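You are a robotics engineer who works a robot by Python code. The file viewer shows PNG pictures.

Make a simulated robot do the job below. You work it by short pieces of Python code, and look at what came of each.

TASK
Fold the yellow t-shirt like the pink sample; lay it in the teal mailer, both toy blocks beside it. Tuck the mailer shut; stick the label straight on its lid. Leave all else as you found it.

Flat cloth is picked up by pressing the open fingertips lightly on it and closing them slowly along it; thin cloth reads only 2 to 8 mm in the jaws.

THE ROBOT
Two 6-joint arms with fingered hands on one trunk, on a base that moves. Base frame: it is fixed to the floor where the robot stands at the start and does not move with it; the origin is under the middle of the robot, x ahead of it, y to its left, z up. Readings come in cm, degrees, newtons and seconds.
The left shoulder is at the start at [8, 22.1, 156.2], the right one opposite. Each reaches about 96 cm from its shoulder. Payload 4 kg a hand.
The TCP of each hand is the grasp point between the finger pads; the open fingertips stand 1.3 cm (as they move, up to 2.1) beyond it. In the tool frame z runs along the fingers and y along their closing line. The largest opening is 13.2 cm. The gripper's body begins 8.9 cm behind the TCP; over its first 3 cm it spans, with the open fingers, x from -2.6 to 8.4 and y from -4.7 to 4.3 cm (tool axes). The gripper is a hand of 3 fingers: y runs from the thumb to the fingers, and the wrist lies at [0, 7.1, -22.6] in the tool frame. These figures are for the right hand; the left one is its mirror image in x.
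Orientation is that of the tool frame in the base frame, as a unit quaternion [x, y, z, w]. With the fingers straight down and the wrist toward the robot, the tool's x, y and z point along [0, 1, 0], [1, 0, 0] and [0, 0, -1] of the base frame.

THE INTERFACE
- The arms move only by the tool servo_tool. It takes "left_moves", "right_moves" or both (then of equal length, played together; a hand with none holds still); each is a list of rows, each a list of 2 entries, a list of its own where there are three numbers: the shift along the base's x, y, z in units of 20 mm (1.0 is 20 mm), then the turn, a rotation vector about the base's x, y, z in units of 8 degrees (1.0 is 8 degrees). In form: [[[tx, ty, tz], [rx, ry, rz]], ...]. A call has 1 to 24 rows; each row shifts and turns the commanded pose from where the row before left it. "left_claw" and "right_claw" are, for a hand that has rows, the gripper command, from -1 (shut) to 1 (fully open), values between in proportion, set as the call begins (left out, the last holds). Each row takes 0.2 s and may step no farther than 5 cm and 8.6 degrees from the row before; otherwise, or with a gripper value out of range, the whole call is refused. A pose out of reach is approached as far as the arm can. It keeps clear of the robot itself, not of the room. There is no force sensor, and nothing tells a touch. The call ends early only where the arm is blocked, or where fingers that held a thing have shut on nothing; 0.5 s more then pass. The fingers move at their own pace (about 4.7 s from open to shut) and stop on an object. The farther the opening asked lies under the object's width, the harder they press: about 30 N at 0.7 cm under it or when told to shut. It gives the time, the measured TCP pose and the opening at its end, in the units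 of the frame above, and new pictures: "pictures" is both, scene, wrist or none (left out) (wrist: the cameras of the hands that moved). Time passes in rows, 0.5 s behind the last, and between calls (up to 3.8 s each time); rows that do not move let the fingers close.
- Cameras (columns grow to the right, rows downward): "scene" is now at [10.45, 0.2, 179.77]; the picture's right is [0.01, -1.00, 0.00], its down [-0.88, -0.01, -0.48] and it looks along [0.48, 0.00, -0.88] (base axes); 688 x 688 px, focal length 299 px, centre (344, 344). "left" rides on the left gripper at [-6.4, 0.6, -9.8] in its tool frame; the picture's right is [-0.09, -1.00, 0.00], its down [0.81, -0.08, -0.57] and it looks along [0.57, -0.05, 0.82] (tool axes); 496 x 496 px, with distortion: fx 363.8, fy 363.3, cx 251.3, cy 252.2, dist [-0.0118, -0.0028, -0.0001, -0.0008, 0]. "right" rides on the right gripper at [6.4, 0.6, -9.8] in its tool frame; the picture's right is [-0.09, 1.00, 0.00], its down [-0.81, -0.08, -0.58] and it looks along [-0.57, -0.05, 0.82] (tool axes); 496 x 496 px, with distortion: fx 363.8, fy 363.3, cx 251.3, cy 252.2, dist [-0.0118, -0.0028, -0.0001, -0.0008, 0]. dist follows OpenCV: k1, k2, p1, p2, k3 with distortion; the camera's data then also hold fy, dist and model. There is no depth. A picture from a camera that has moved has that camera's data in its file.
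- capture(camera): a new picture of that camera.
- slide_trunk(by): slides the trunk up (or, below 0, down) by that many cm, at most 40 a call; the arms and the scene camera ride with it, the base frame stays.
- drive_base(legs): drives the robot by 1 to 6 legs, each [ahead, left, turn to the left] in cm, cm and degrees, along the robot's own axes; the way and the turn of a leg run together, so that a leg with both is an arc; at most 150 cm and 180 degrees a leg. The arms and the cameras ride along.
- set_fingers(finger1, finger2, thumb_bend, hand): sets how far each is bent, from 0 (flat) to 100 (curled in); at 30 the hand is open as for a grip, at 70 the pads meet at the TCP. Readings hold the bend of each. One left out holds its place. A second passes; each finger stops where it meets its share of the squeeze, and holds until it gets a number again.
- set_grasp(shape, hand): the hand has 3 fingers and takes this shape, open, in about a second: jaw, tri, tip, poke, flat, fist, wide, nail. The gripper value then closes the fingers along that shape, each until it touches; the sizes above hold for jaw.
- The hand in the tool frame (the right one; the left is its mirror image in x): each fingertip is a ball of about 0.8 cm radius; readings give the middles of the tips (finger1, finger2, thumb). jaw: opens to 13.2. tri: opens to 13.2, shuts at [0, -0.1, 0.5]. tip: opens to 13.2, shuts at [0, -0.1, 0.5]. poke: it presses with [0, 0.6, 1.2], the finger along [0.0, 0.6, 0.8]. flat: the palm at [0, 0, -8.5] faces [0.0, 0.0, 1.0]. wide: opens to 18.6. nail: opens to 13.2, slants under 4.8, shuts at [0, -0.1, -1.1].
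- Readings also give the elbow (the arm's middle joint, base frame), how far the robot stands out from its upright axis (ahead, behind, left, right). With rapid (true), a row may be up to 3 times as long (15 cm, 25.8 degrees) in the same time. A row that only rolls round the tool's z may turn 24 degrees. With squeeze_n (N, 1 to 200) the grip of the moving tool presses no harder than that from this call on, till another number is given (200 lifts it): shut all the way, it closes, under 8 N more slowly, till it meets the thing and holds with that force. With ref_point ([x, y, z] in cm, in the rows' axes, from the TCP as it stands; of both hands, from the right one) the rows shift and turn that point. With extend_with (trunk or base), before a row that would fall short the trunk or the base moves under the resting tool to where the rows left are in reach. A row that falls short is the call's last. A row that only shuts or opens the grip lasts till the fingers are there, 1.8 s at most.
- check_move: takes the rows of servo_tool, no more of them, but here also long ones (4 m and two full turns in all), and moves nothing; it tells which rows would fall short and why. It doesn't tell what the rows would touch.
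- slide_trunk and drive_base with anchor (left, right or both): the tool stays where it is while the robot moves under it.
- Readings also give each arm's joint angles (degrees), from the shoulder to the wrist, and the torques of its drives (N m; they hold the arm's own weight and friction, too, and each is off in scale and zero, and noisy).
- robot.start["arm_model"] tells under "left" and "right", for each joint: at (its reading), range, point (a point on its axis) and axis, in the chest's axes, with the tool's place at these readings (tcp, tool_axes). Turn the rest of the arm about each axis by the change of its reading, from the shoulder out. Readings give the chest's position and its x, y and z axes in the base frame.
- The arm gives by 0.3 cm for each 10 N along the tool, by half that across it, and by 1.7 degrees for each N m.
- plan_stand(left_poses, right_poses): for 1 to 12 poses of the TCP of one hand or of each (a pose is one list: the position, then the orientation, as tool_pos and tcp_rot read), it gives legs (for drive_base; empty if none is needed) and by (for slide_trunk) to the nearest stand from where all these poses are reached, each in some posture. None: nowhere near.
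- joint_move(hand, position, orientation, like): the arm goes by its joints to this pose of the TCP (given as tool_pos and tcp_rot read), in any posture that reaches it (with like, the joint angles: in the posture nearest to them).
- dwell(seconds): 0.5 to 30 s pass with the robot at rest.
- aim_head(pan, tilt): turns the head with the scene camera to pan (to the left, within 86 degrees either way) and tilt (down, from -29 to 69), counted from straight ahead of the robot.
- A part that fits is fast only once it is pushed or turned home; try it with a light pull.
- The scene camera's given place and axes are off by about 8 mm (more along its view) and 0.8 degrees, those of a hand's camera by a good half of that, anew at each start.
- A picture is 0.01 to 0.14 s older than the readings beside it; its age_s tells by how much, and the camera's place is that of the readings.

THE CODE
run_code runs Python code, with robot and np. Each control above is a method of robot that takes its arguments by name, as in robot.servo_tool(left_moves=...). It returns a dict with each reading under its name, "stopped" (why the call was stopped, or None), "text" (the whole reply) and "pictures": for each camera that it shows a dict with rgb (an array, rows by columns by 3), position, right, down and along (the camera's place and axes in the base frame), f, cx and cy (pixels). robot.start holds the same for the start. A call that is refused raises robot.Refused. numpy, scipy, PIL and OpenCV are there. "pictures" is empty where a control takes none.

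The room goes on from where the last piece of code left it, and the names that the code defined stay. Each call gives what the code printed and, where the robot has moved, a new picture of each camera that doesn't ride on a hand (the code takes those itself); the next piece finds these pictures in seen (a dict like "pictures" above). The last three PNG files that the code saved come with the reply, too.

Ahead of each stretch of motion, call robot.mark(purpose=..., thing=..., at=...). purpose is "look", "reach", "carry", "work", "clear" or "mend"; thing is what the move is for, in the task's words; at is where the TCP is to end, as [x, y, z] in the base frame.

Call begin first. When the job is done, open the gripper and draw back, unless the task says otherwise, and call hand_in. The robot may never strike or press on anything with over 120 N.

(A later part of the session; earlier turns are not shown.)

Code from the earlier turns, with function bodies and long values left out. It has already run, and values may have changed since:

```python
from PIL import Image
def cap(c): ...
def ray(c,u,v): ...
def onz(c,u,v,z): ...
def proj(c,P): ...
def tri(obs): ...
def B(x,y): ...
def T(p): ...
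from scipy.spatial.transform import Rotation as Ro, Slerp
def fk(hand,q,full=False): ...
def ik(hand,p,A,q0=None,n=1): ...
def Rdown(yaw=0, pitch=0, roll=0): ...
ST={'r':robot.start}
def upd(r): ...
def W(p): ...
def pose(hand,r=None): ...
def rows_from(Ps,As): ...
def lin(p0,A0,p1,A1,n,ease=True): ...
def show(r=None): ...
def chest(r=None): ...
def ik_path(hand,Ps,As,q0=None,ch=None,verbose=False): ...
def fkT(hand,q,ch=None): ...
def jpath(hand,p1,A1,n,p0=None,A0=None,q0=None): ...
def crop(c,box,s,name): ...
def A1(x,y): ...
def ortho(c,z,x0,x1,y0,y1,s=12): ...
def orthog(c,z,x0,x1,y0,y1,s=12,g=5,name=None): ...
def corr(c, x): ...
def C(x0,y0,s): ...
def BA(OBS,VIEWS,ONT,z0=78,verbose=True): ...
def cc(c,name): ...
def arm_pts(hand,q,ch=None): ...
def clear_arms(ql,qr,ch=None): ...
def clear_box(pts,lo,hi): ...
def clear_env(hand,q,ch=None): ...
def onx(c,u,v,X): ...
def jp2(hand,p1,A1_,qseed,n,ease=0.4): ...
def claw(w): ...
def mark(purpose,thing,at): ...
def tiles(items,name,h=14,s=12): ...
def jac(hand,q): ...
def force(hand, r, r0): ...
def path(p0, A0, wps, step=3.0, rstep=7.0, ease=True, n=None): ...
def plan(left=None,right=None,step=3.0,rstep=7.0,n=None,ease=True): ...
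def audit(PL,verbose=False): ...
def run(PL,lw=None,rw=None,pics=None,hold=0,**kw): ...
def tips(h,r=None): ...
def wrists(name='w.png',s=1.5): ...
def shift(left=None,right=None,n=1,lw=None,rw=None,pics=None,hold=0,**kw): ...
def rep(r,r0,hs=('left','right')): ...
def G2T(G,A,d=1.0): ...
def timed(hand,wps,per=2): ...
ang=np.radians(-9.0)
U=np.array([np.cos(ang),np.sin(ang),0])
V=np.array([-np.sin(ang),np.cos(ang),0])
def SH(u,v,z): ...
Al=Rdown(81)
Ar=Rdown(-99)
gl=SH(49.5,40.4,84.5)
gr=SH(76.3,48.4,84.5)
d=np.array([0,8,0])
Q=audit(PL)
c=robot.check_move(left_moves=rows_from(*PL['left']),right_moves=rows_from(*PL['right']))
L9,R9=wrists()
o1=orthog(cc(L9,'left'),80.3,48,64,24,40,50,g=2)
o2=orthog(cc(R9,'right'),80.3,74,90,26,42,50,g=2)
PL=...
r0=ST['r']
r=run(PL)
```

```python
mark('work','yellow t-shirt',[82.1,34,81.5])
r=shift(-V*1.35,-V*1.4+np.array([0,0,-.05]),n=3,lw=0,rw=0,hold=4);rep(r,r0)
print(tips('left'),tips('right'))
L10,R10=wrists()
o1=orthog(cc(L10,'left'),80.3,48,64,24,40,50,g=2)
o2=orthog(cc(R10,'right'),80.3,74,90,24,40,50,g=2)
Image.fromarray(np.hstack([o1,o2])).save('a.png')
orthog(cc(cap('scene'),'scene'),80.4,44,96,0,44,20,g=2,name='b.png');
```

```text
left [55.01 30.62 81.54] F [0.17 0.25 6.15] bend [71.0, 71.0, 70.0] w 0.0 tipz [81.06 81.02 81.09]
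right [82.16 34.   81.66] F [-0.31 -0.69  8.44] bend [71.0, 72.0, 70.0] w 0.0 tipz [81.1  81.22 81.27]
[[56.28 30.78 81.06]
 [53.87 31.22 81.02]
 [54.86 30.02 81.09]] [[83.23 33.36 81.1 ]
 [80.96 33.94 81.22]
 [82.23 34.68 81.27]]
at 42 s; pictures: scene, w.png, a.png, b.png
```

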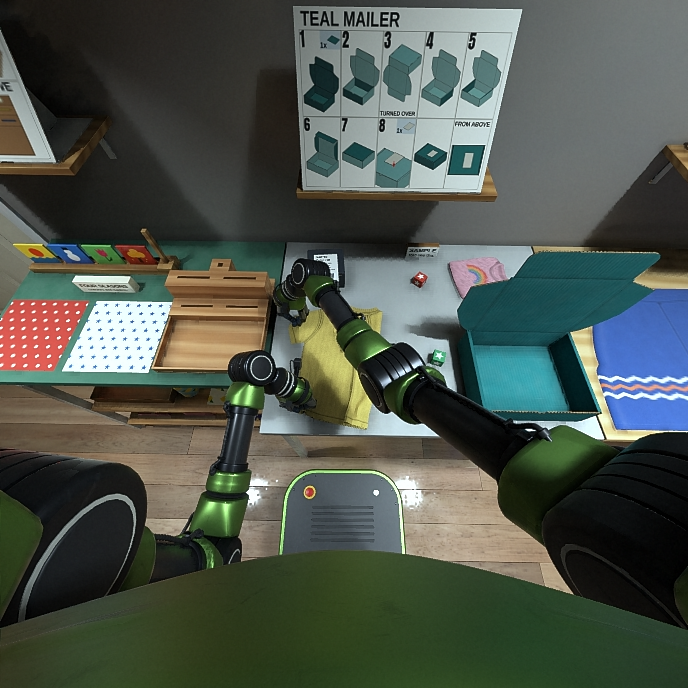

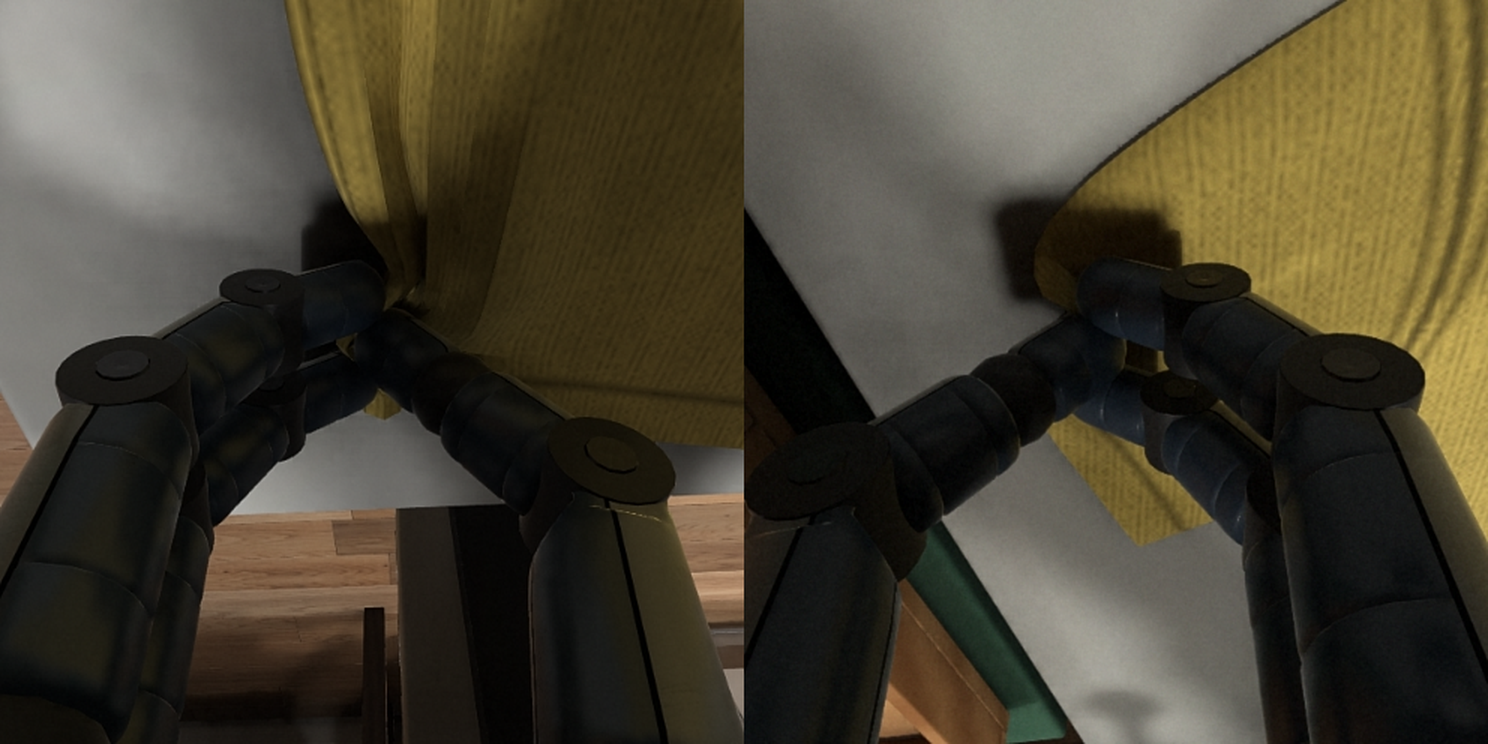

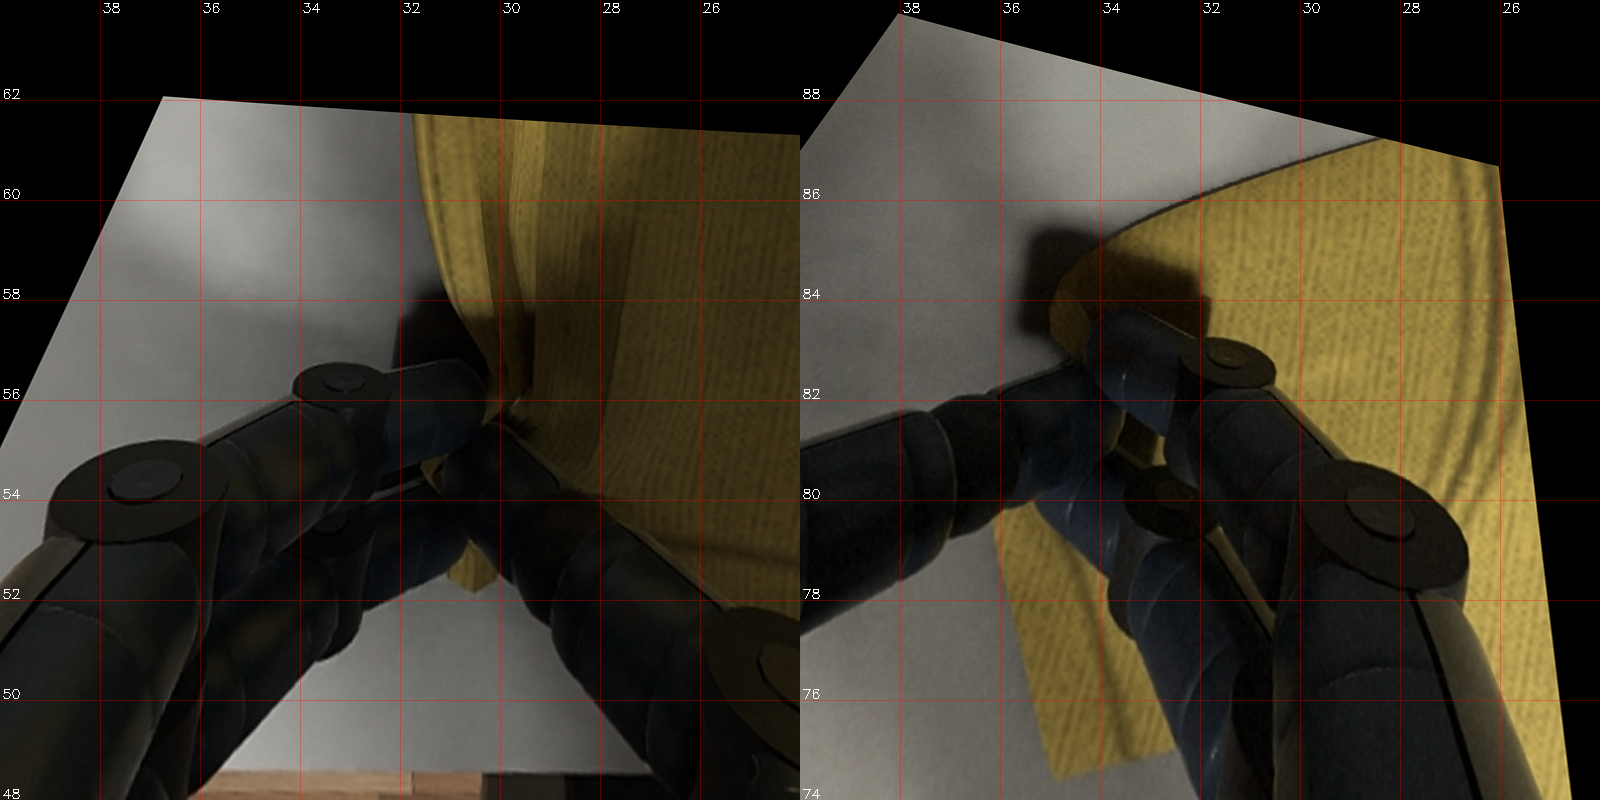

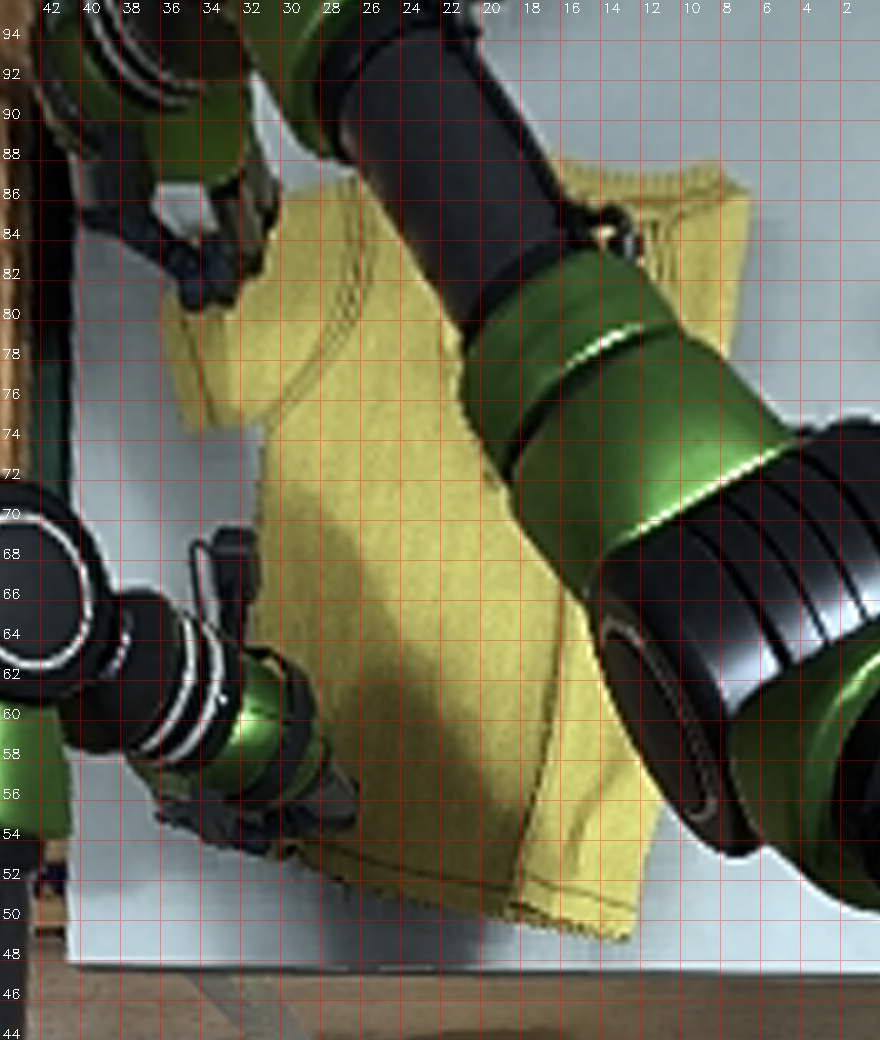

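```python
show()
def RS(yaw,lean=0,pitch=0):
    # hand attitude in the shirt's frame
    return Ro.from_euler('z',ang).as_matrix()@Rdown(yaw,pitch,lean)
wl=[];wr=[]
for t in (25,50,75,100,125,150):
    a=np.radians(t)
    A=RS(-90,15*t/150);wr.append((G2T(SH(75.9,36.5+9.9*np.cos(a),80.6+9.6*np.sin(a)),A),A))
for t,(dv,z) in zip((25,50,75,100,125,150),((.2,81.6),(.9,82.5),(2.0,83.1),(3.3,83.3),(4.4,83.1),(5.1,82.6))):
    A=RS(90,30*t/150);wl.append((G2T(SH(49.6,38.8-dv,z),A),A))
PL={'left':timed('left',wl,[3,2,2,2,2,3]),'right':timed('right',wr,[3,2,2,2,2,3])}
audit(PL)
mark('work','yellow t-shirt',wr[-1][0])
r=run(PL);show()
L11,R11=wrists()
orthog(cc(cap('scene'),'scene'),80.4,44,96,0,44,20,g=2,name='b.png');
```

```text
t 41.8 base [20.75 18.91] 25.4 chest z 137.19
left [55.01 30.62 81.54] z [ 0. -0. -1.] y [ 0.16  0.99 -0.  ] w 0.0 q [-6.5, -16.2, 0.0, 119.1, 41.2, -101.2, 96.7]
right [82.16 34.   81.66] z [-0.  0. -1.] y [-0.16 -0.99 -0.  ] w 0.0 q [-30.2, 39.1, 0.0, 46.8, 34.2, -62.8, 119.4]
left n 14 ikerr 0.0 qend [ -40.   -8.    0.  116.    9. -103.  123.] maxdq 3.0 env {'lid': 34.6, 'wingL': 29.8, 'wingR': 61.2, 'box': 30.2, 'shelf': 33.8, 'wingLlow': 30.4}
right n 14 ikerr 0.0 qend [ -7.  18.   0.  85.  52. -84. 110.] maxdq 6.0 env {'lid': 12.0, 'wingL': 6.3, 'wingR': 40.9, 'box': 15.2, 'shelf': 8.6, 'wingLlow': 9.7}
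arms 9.3
t 45.6 base [20.75 18.91] 25.4 chest z 137.2
left [54.18 25.04 83.28] z [ 0.08  0.5  -0.86] y [0.13 0.85 0.5 ] w 0.0 q [-40.6, -8.2, 0.0, 116.0, 8.4, -102.3, 124.0]
right [79.22 15.41 86.04] z [ 0.04  0.25 -0.97] y [-0.15 -0.95 -0.26] w 0.0 q [-7.5, 16.9, 0.0, 85.6, 52.1, -84.2, 109.6]
at 46 s; pictures: scene, w.png, b.png
```

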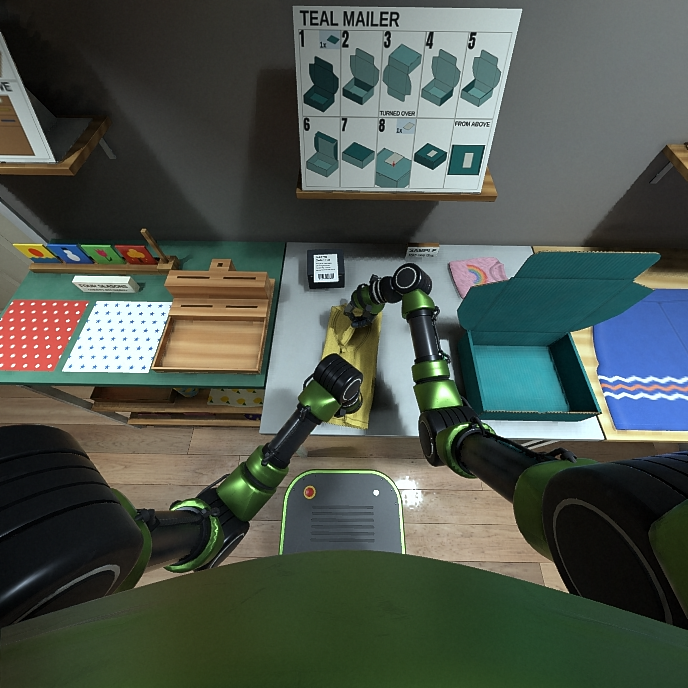

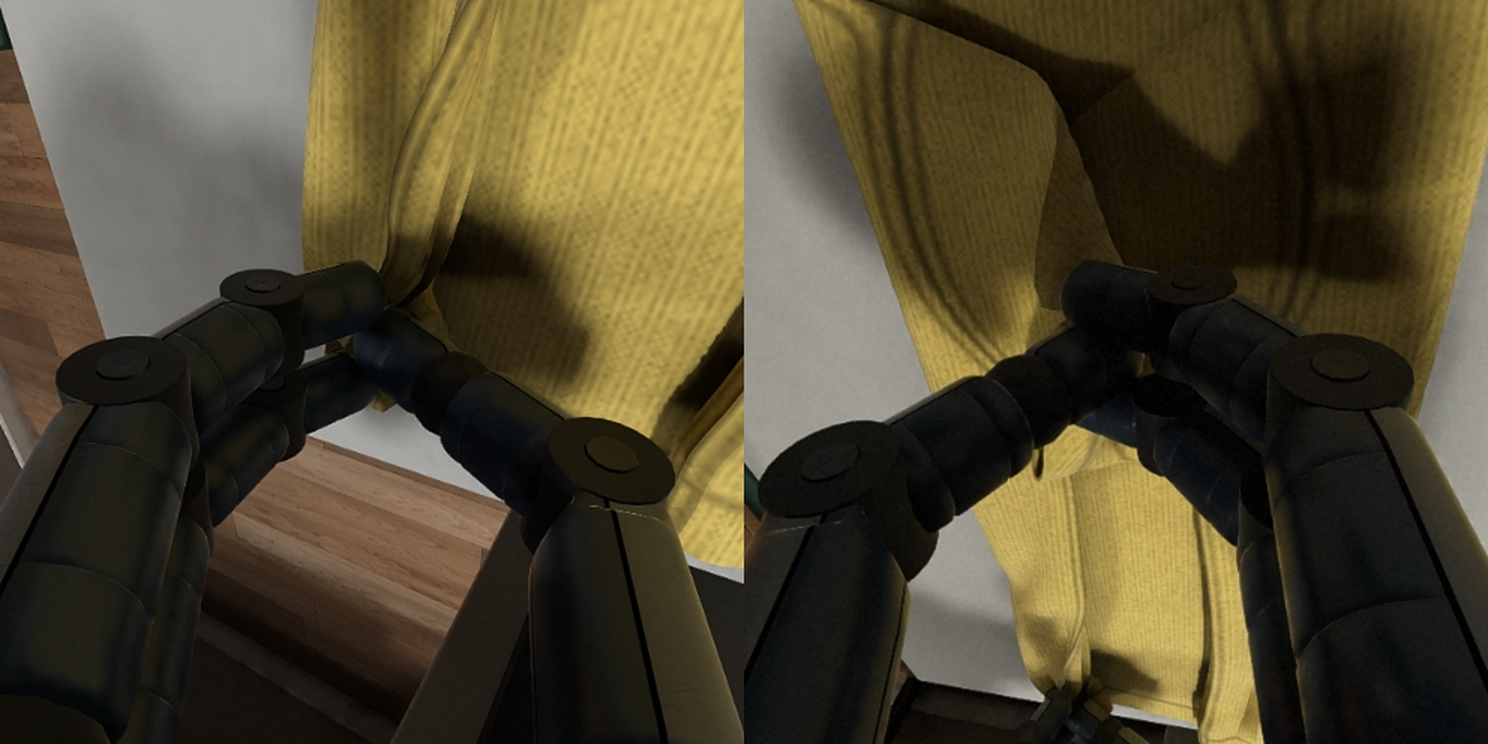

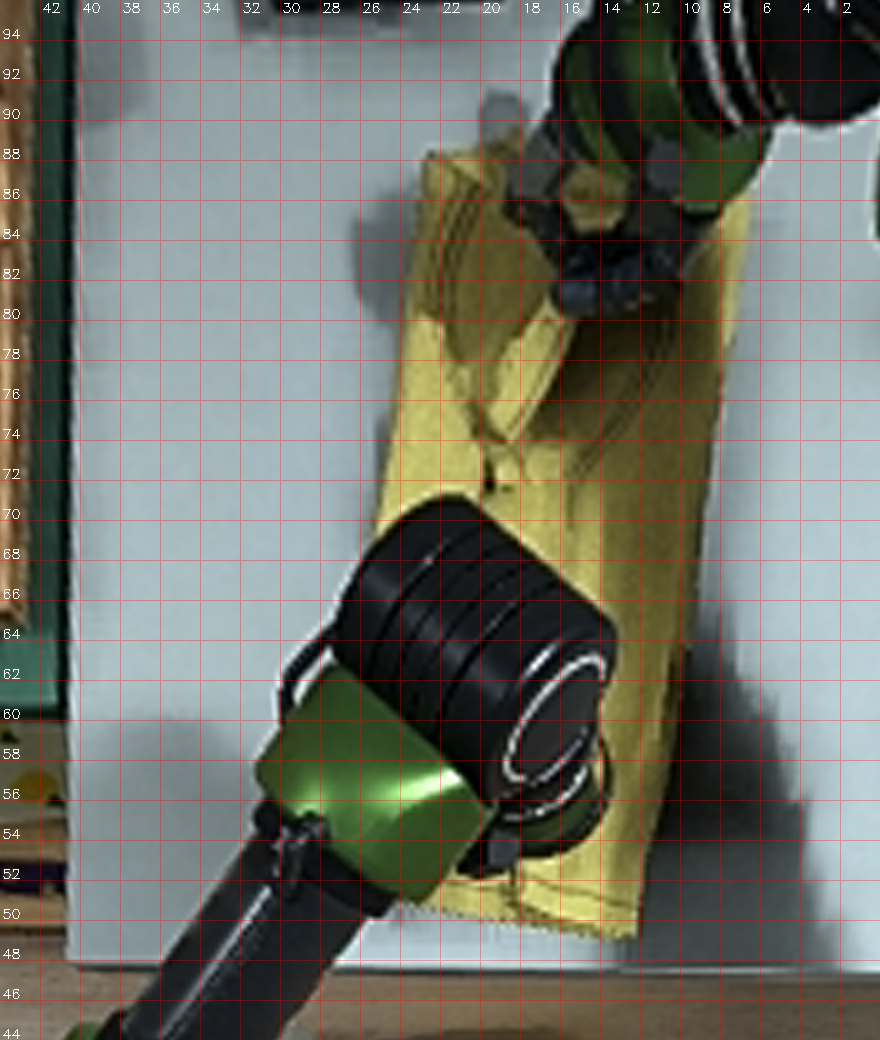

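```python
for uv in [(203,100),(207,30),(202,165)]:
    p=T(onz(cc(L11,'left'),*uv,80.5));print('left fold v',p@V,'u',p@U)
Al=RS(90,30);Ar=RS(-90,15)
PL={'left':timed('left',[(G2T(SH(49.6,33.9,82.1),Al),Al),(G2T(SH(49.6,34.2,81.6),Al),Al)],[2,3]),
    'right':timed('right',[(G2T(SH(75.9,27.1,83.7),Ar),Ar),(G2T(SH(75.9,26.9,82.1),Ar),Ar)],[2,3])}
r=run(PL)
mark('clear','yellow t-shirt',SH(75.9,22,83))
PL={'left':timed('left',[(SH(49.6,32.6,82.8),RS(90,15)),(SH(49.6,31.3,82.55),RS(90,0))],[4,3]),
    'right':timed('right',[(SH(75.9,25.6,83.1),RS(-90,6)),(SH(75.9,24.4,82.95),RS(-90,0))],[4,3])}
r=run(PL,lw=4.5,rw=4.5);show()
L12,R12=wrists()
orthog(cc(cap('scene'),'scene'),80.4,44,96,0,44,20,g=2,name='b.png');
```

```text
left fold v 37.243937803068484 u 52.83426277456513
left fold v 37.134420684372046 u 55.18337836156589
left fold v 37.228513006604636 u 50.199112652488736
t 49.4 base [20.75 18.91] 25.4 chest z 137.2
left [53.93 23.13 82.52] z [ 0. -0. -1.] y [ 0.16  0.99 -0.  ] w 4.48 q [-22.3, -14.6, 0.0, 119.6, 38.8, -93.3, 109.4]
right [78.74 12.27 82.93] z [ 0.  0. -1.] y [-0.16 -0.99 -0.  ] w 4.36 q [-10.0, 17.9, 0.0, 83.2, 37.7, -86.6, 111.5]
at 49 s; pictures: scene, w.png, b.png
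```

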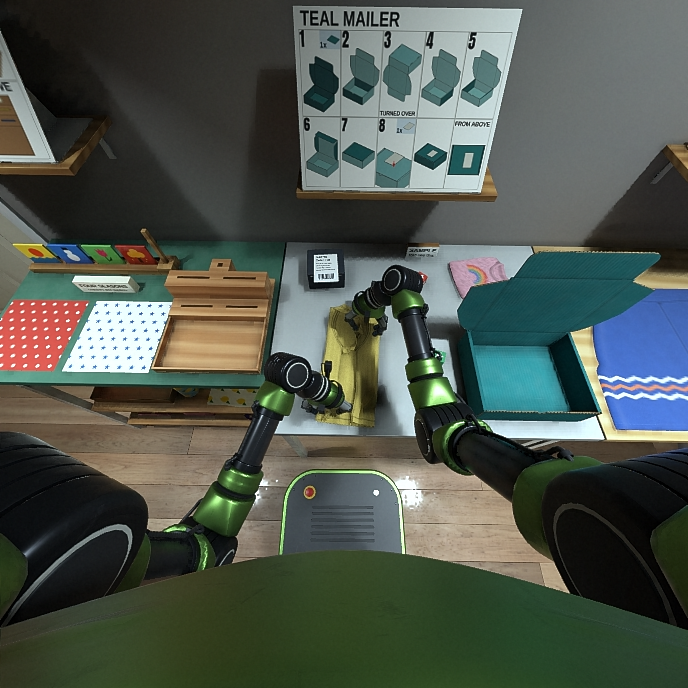

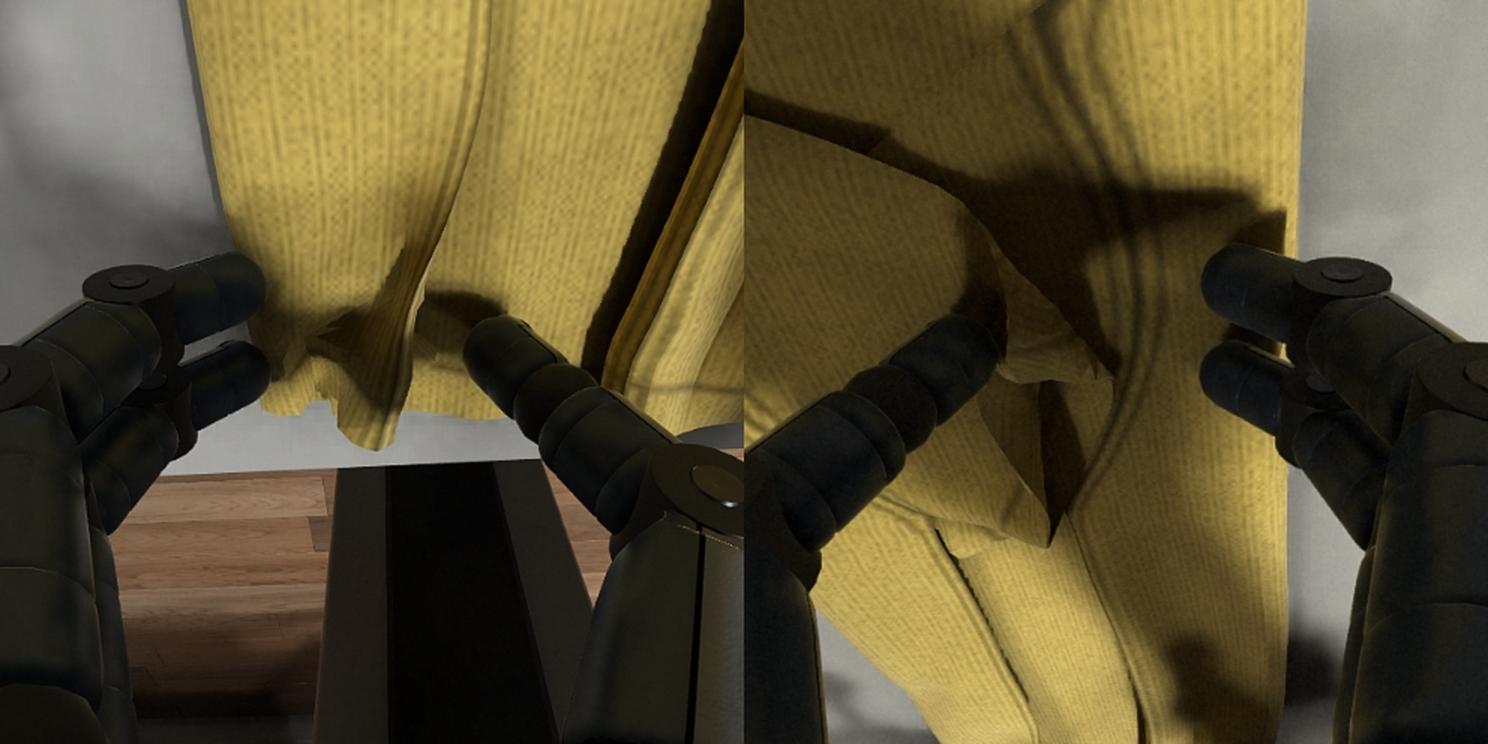

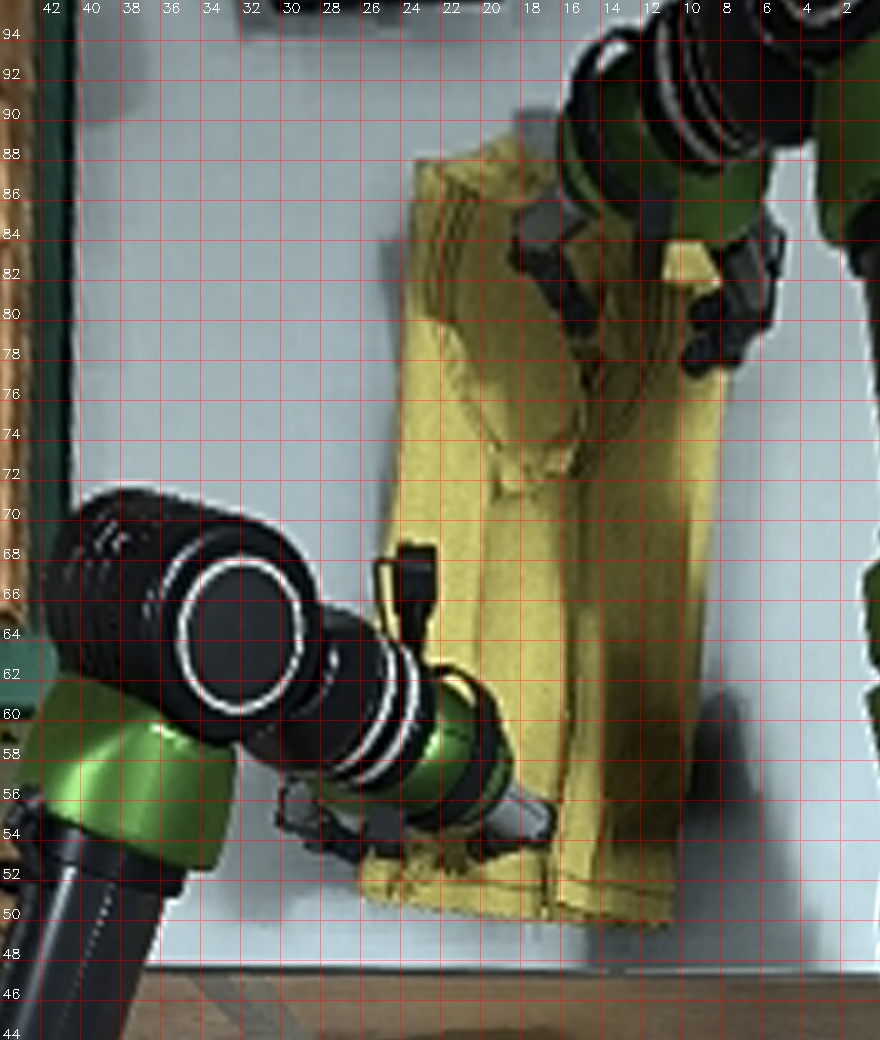

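```python
def intool(c,hand,r,u,v,x):
    o,d=ray(cc(c,hand),u,v);p,A=pose(hand,r);o=A.T@(T(o)-p);d=A.T@T(d);return o+d*(x-o[0])/d[0]
rr=ST['r']
for nm,uv in (('thumb big joint',(612/1.5,455/1.5)),):
    pass
# joints as seen now (opening 4.5) and, with the same camera place, in the shut picture
Lc=dict(L12)
for nm,uv,x in (('open thumb knuckle',(716/1.5,487/1.5),-.9),('shut thumb knuckle',(612/1.5,455/1.5),-.9),('shut thumb rim',(673/1.5,470/1.5),-.9),('shut finger knuckle',(123/1.5,365/1.5),-2.1),('shut finger rim',(56/1.5,378/1.5),-2.1),('shut finger mid',(262/1.5,285/1.5),-2.0),('shut thumb mid',(455/1.5,378/1.5),-.6)):
    print(nm,intool(Lc,'left',rr,*uv,x))
ang=np.radians(-5.3);U=np.array([np.cos(ang),np.sin(ang),0]);V=np.array([-np.sin(ang),np.cos(ang),0])
def R2(yaw,lean=0,pitch=0,head=None):
    h=ang if head is None else np.radians(head)
    return Ro.from_euler('z',h).as_matrix()@Ro.from_euler('y',-pitch,degrees=True).as_matrix()@Rdown(yaw,0,lean)
for nm,p in dict(cR=(86.2,6.7),cL=(88.1,23.2),hR=(49.9,10.4),hL=(51.1,26.1),mR=(70,8.6),mL=(70,24.9)).items(): print(nm,np.array([*p,0])@U,np.array([*p,0])@V)
for pe in (40,55):
  ql=ST['r']['left_joint angles'];qr=ST['r']['right_joint angles']
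  for t in range(0,181,30):
    a=np.radians(t);u=66.5+16*np.cos(a);z=81.6+15*np.sin(a)+t/180*1.5;le=8+6*min(1,t/60)
    Ql,El=ik_path('left',[SH(u,28,z)],[R2(90,-le,pe*t/180)],q0=ql);Qr,Er=ik_path('right',[SH(u,17.7,z)],[R2(-90,le,pe*t/180)],q0=qr);ql=Ql[0];qr=Qr[0]
    print(pe,t,ql.round(),El,qr.round(),Er,round(clear_arms(ql,qr),1),min(clear_env('left',ql).values()),min(clear_env('right',qr).values()))
```

```text
open thumb knuckle [-0.9  -5.33 -4.41]
shut thumb knuckle [-0.9  -3.85 -3.82]
shut thumb rim [-0.9  -4.77 -4.08]
shut finger knuckle [-2.1  3.7 -4. ]
shut finger rim [-2.1   4.42 -4.42]
shut finger mid [-2.    2.28 -0.94]
shut thumb mid [-0.6  -1.58 -1.5 ]
cR 85.21258604761901 14.63370011573031
cL 85.58034828130145 31.23866175192438
hR 48.726008329966405 14.964829174703077
hL 48.47065974487688 30.708551641136893
mR 68.90634182088031 15.029173525646717
mL 67.40070124550137 31.259486106055405
40 0 [-10.  34.   0.  54.  48. -85.  92.] [0.] [ -4.  26.   0.  66.  47. -85.  98.] [0.] 2.2 7.0 4.2
40 30 [-10.  25.   0.  80.  50. -92.  99.] [0.] [ -3.  19.   0.  89.  49. -91. 104.] [0.] 2.7 7.9 2.9
40 60 [ -9.  15.   0. 103.  53. -96. 104.] [0.] [ -3.  10.   0. 110.  51. -94. 108.] [0.] 3.3 12.6 4.7
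40 90 [-10.   1.   0. 123.  52. -96. 105.] [0.] [ -6.  -4.   0. 129.  49. -92. 108.] [0.] 3.3 21.0 12.4
40 120 [-12. -16.   0. 136.  51. -87.  96.] [0.] [-11. -22.   0. 140.  45. -80. 100.] [0.] 3.3 30.5 20.1
40 150 [-15. -33.   0. 135.  52. -70.  79.] [0.] [-20. -38.   0. 138.  45. -57.  88.] [0.] 3.3 35.3 20.5
40 180 [-18. -39.   0. 123.  61. -54.  58.] [0.] [-30. -43.   0. 125.  53. -34.  72.] [0.] 3.3 35.1 17.7
55 0 [-10.  34.   0.  54.  48. -85.  92.] [0.] [ -4.  26.   0.  66.  47. -85.  98.] [0.] 2.2 7.0 4.2
55 30 [-10.  24.   0.  82.  50. -91.  98.] [0.] [ -3.  18.   0.  90.  49. -90. 102.] [0.] 2.7 8.8 2.7
55 60 [ -9.  12.   0. 106.  53. -93. 100.] [0.] [ -4.   7.   0. 113.  50. -91. 104.] [0.] 3.3 13.5 5.4
55 90 [-10.  -3.   0. 126.  51. -90.  97.] [0.] [ -7.  -8.   0. 132.  47. -86. 101.] [0.] 3.3 22.5 14.0
55 120 [-13. -23.   0. 137.  51. -77.  84.] [0.] [-14. -28.   0. 140.  44. -68.  90.] [0.] 3.3 32.5 21.5
55 150 [-18. -39.   0. 133.  57. -56.  61.] [0.] [-28. -43.   0. 135.  46. -38.  76.] [0.] 3.3 35.3 20.3
55 180 [-23. -42.   0. 118.  77. -40.  30.] [0.] [-44. -45.   0. 118.  68. -10.  48.] [0.] 3.3 35.3 18.9
at 49 s; pictures: none, as the robot has not moved
```

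```python
Al=R2(90,-6);Ar=R2(-90,6)
gl=SH(82.6,29.9,84.3);gr=SH(82.4,16.0,84.3);print(gl,gr)
PL={'left':timed('left',[([55.5,23.3,85.2],R2(89,-1)),([68,23.5,86],R2(90,-3)),([80,23,85.3],R2(90,-5)),(gl,Al)],[3,4,4,3]),
    'right':timed('right',[([78.6,10.2,82.9],R2(-92,0)),([78.6,8.3,83.2],R2(-91,0)),([81.5,8.0,85],R2(-90,4)),(gr,Ar)],[3,3,4,4])}
audit(PL)
c=robot.check_move(left_moves=rows_from(*PL['left']),right_moves=rows_from(*PL['right']));print(c['text'])
if 'every row' in c['text']:
    mark('reach','yellow t-shirt',gl)
    r=run(PL,lw=3.0,rw=3.0);show()
    L13,R13=wrists()
    o1=orthog(cc(L13,'left'),80.6,76,92,14,30,50,g=2)
    o2=orthog(cc(R13,'right'),80.6,76,92,0,16,50,g=2)
    Image.fromarray(np.clip(np.hstack([o1,o2])*1.4,0,255).astype(np.uint8)).save('a.png')
    S13=cap('scene');orthog(cc(S13,'scene'),80.5,44,96,0,36,20,g=2,name='b.png');
```

```text
[85.01 22.14 84.3 ] [83.53  8.32 84.3 ]
left n 14 ikerr 0.0 qend [ -9.  33.   0.  60.  46. -89.  95.] maxdq 7.0 env {'lid': 33.8, 'wingL': 29.0, 'wingR': 62.6, 'box': 33.4, 'shelf': 4.9, 'wingLlow': 29.1}
right n 14 ikerr 0.0 qend [ -3.  26.   0.  72.  45. -90. 101.] maxdq 2.0 env {'lid': 9.1, 'wingL': 3.5, 'wingR': 37.5, 'box': 14.6, 'shelf': 7.7, 'wingLlow': 7.4}
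arms 5.4
every row is in reach
left fingertips at the last pose, as now bent (base frame): [[67.2, 59.9, 83.4], [65.0, 59.0, 83.4], [68.3, 53.6, 84.1]]
right fingertips at the last pose, as now bent (base frame): [[74.0, 41.0, 83.4], [71.7, 40.3, 83.4], [70.7, 46.5, 84.3]]
STOPPED: stopped in row 5 (right hand): the held thing left the tool; the commanded pose is now the measured one
t 50.8 base [20.76 18.9 ] 25.4 chest z 137.2
left [59.96 23.39 85.68] z [-0.   -0.03 -1.  ] y [ 0.1   0.99 -0.03] w 2.92 q [-16.9, -6.0, 0.0, 116.9, 41.3, -98.1, 112.1]
right [78.62  8.87 83.02] z [-0. -0. -1.] y [-0.12 -0.99  0.  ] w 2.92 q [-6.2, 17.4, 0.0, 84.3, 38.7, -90.7, 107.1]
at 51 s; pictures: scene, w.png, a.png, b.png
```

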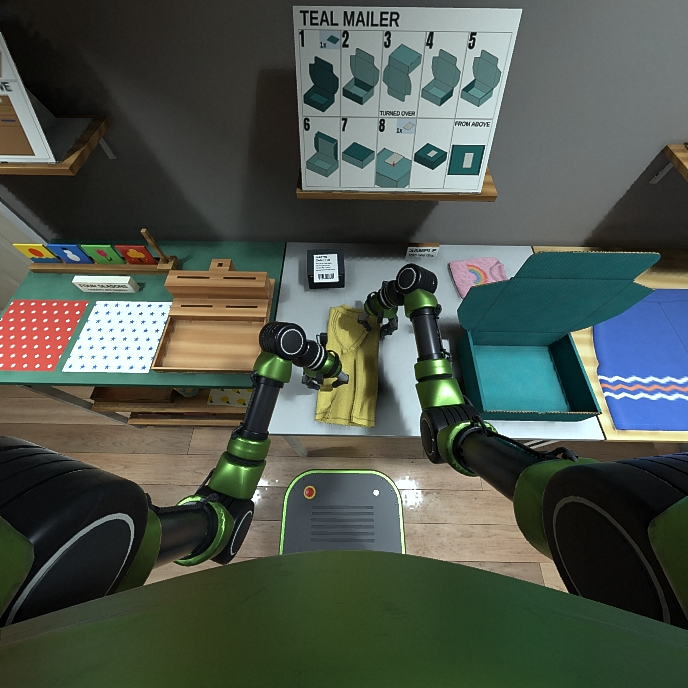

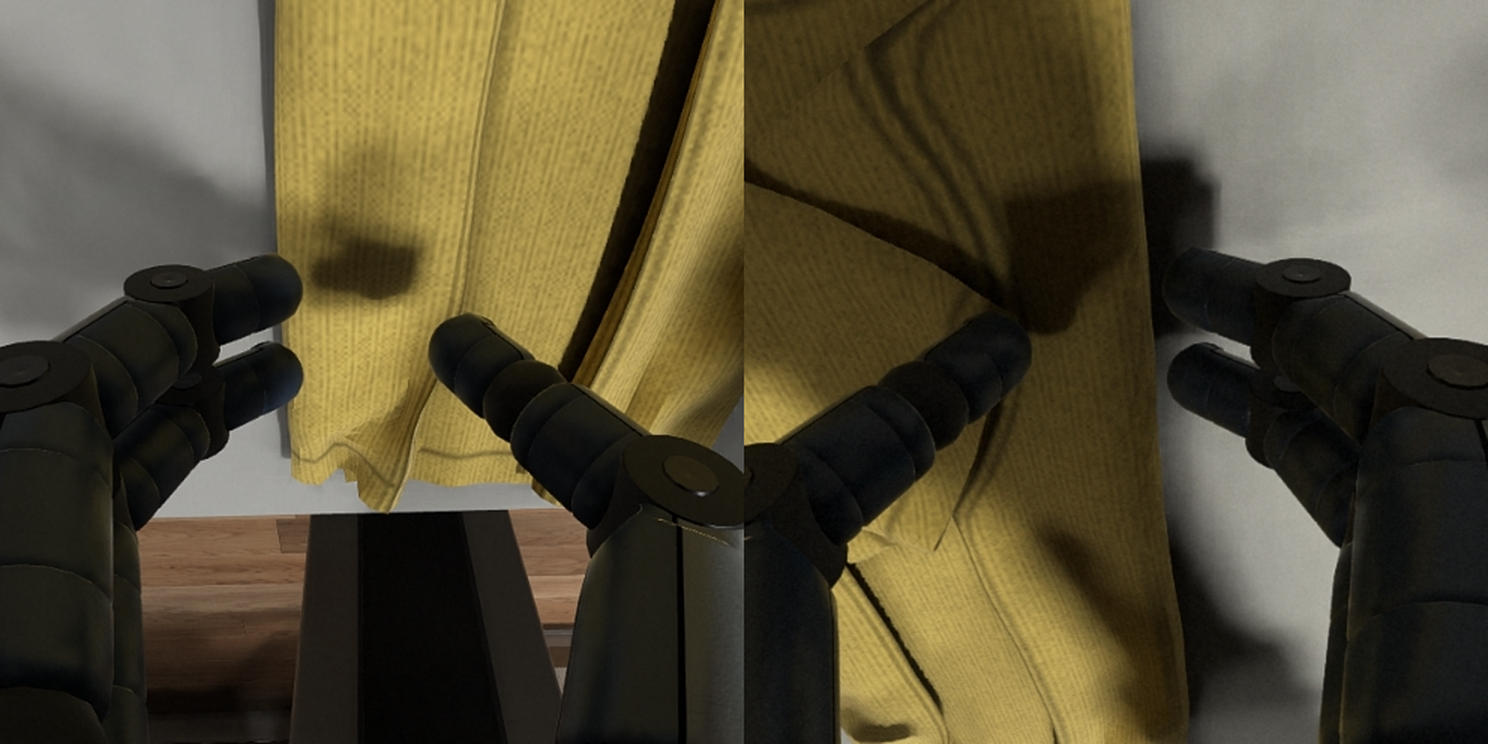

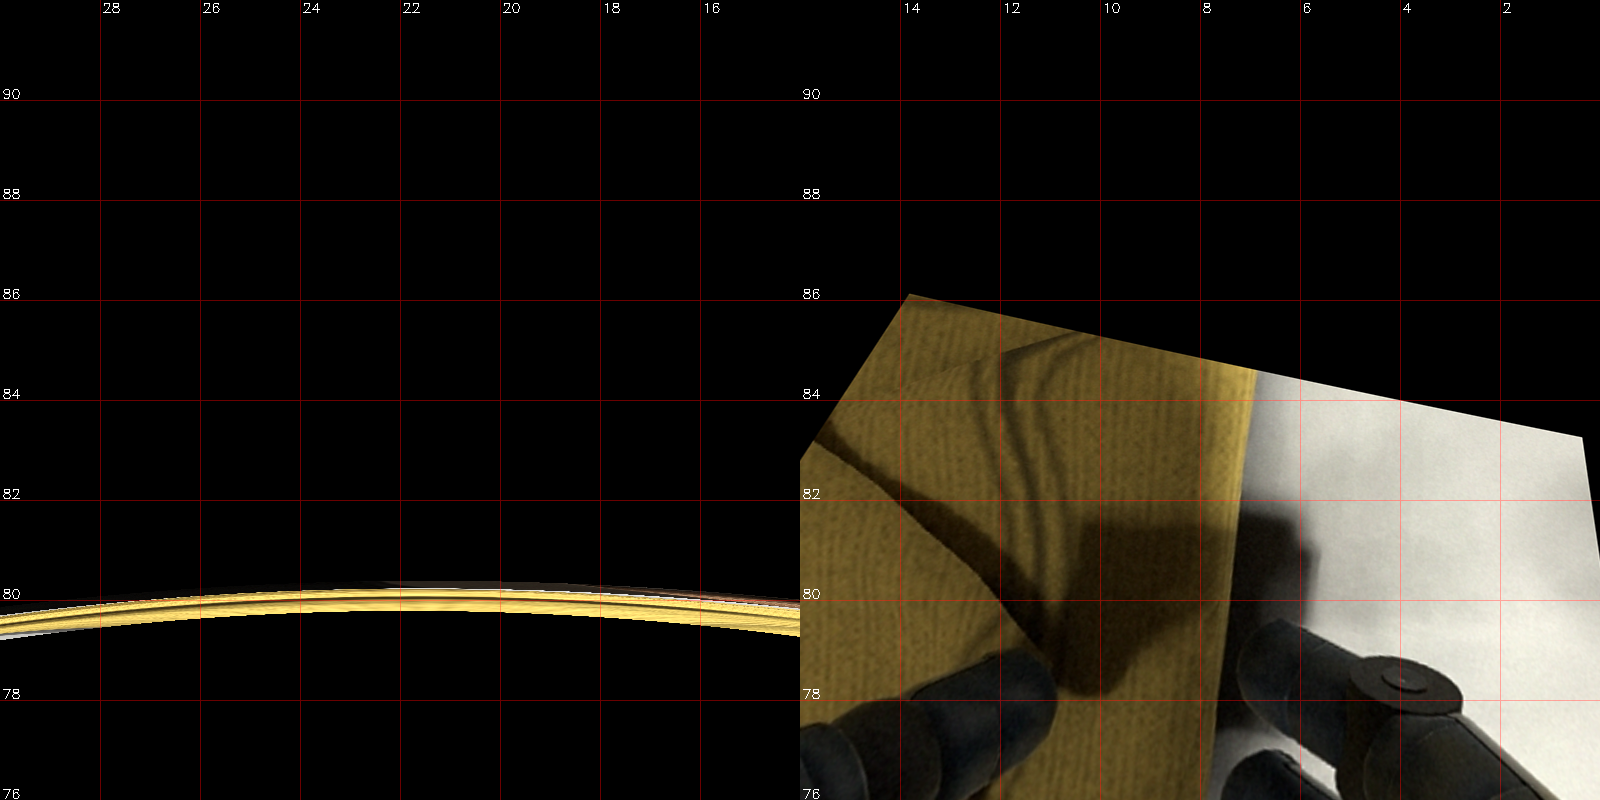

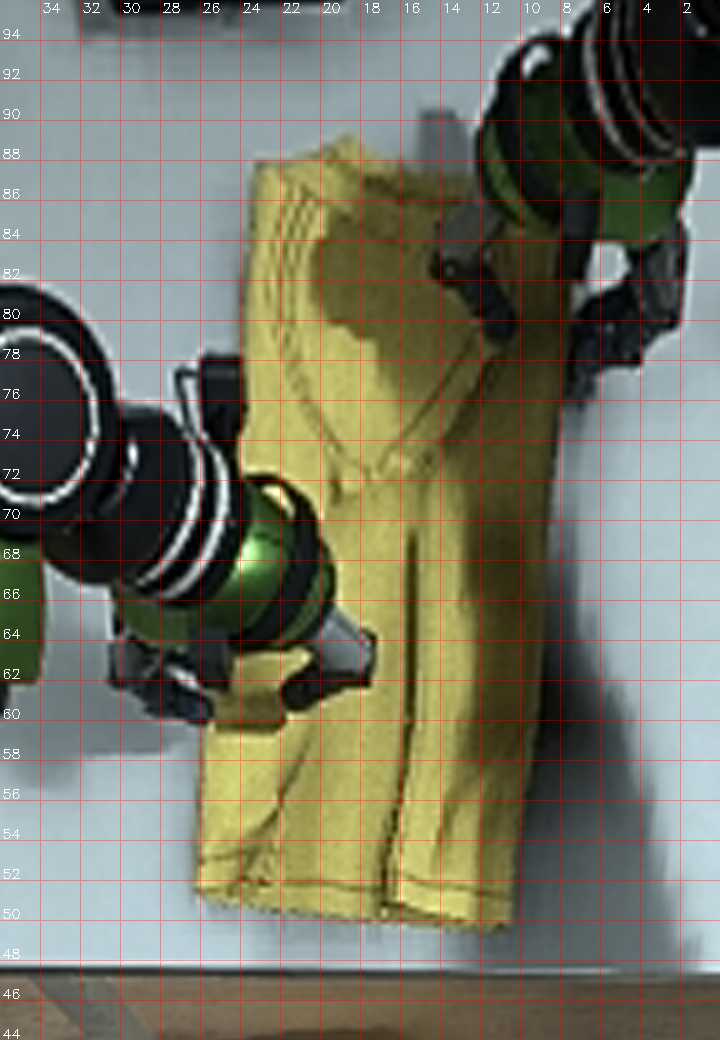

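```python
PL={'left':timed('left',[([70,23.4,86],R2(90,-3)),([80.5,22.8,85.3],R2(90,-5)),(gl,Al)],[4,4,3]),
    'right':timed('right',[([79.2,8.4,84.3],R2(-91,1)),([82,8.2,84.8],R2(-90,4)),(gr,Ar)],[3,4,4])}
r=run(PL);show()
L13,R13=wrists()
o1=orthog(cc(L13,'left'),80.6,76,92,14,30,50,g=2)
o2=orthog(cc(R13,'right'),80.6,76,92,0,16,50,g=2)
Image.fromarray(np.clip(np.hstack([o1,o2])*1.4,0,255).astype(np.uint8)).save('a.png')
S13=cap('scene');orthog(cc(S13,'scene'),80.5,44,96,0,36,20,g=2,name='b.png');
```

```text
t 53.8 base [20.75 18.91] 25.4 chest z 137.2
left [84.95 22.18 84.29] z [-0.01 -0.1  -0.99] y [ 0.1   0.99 -0.11] w 2.92 q [-9.2, 32.0, 0.0, 62.3, 45.9, -90.1, 95.6]
right [83.45  8.34 84.32] z [ 0.01  0.11 -0.99] y [-0.09 -0.99 -0.11] w 2.92 q [-2.5, 24.8, 0.0, 74.0, 45.6, -90.3, 101.4]
at 54 s; pictures: scene, w.png, a.png, b.png
```

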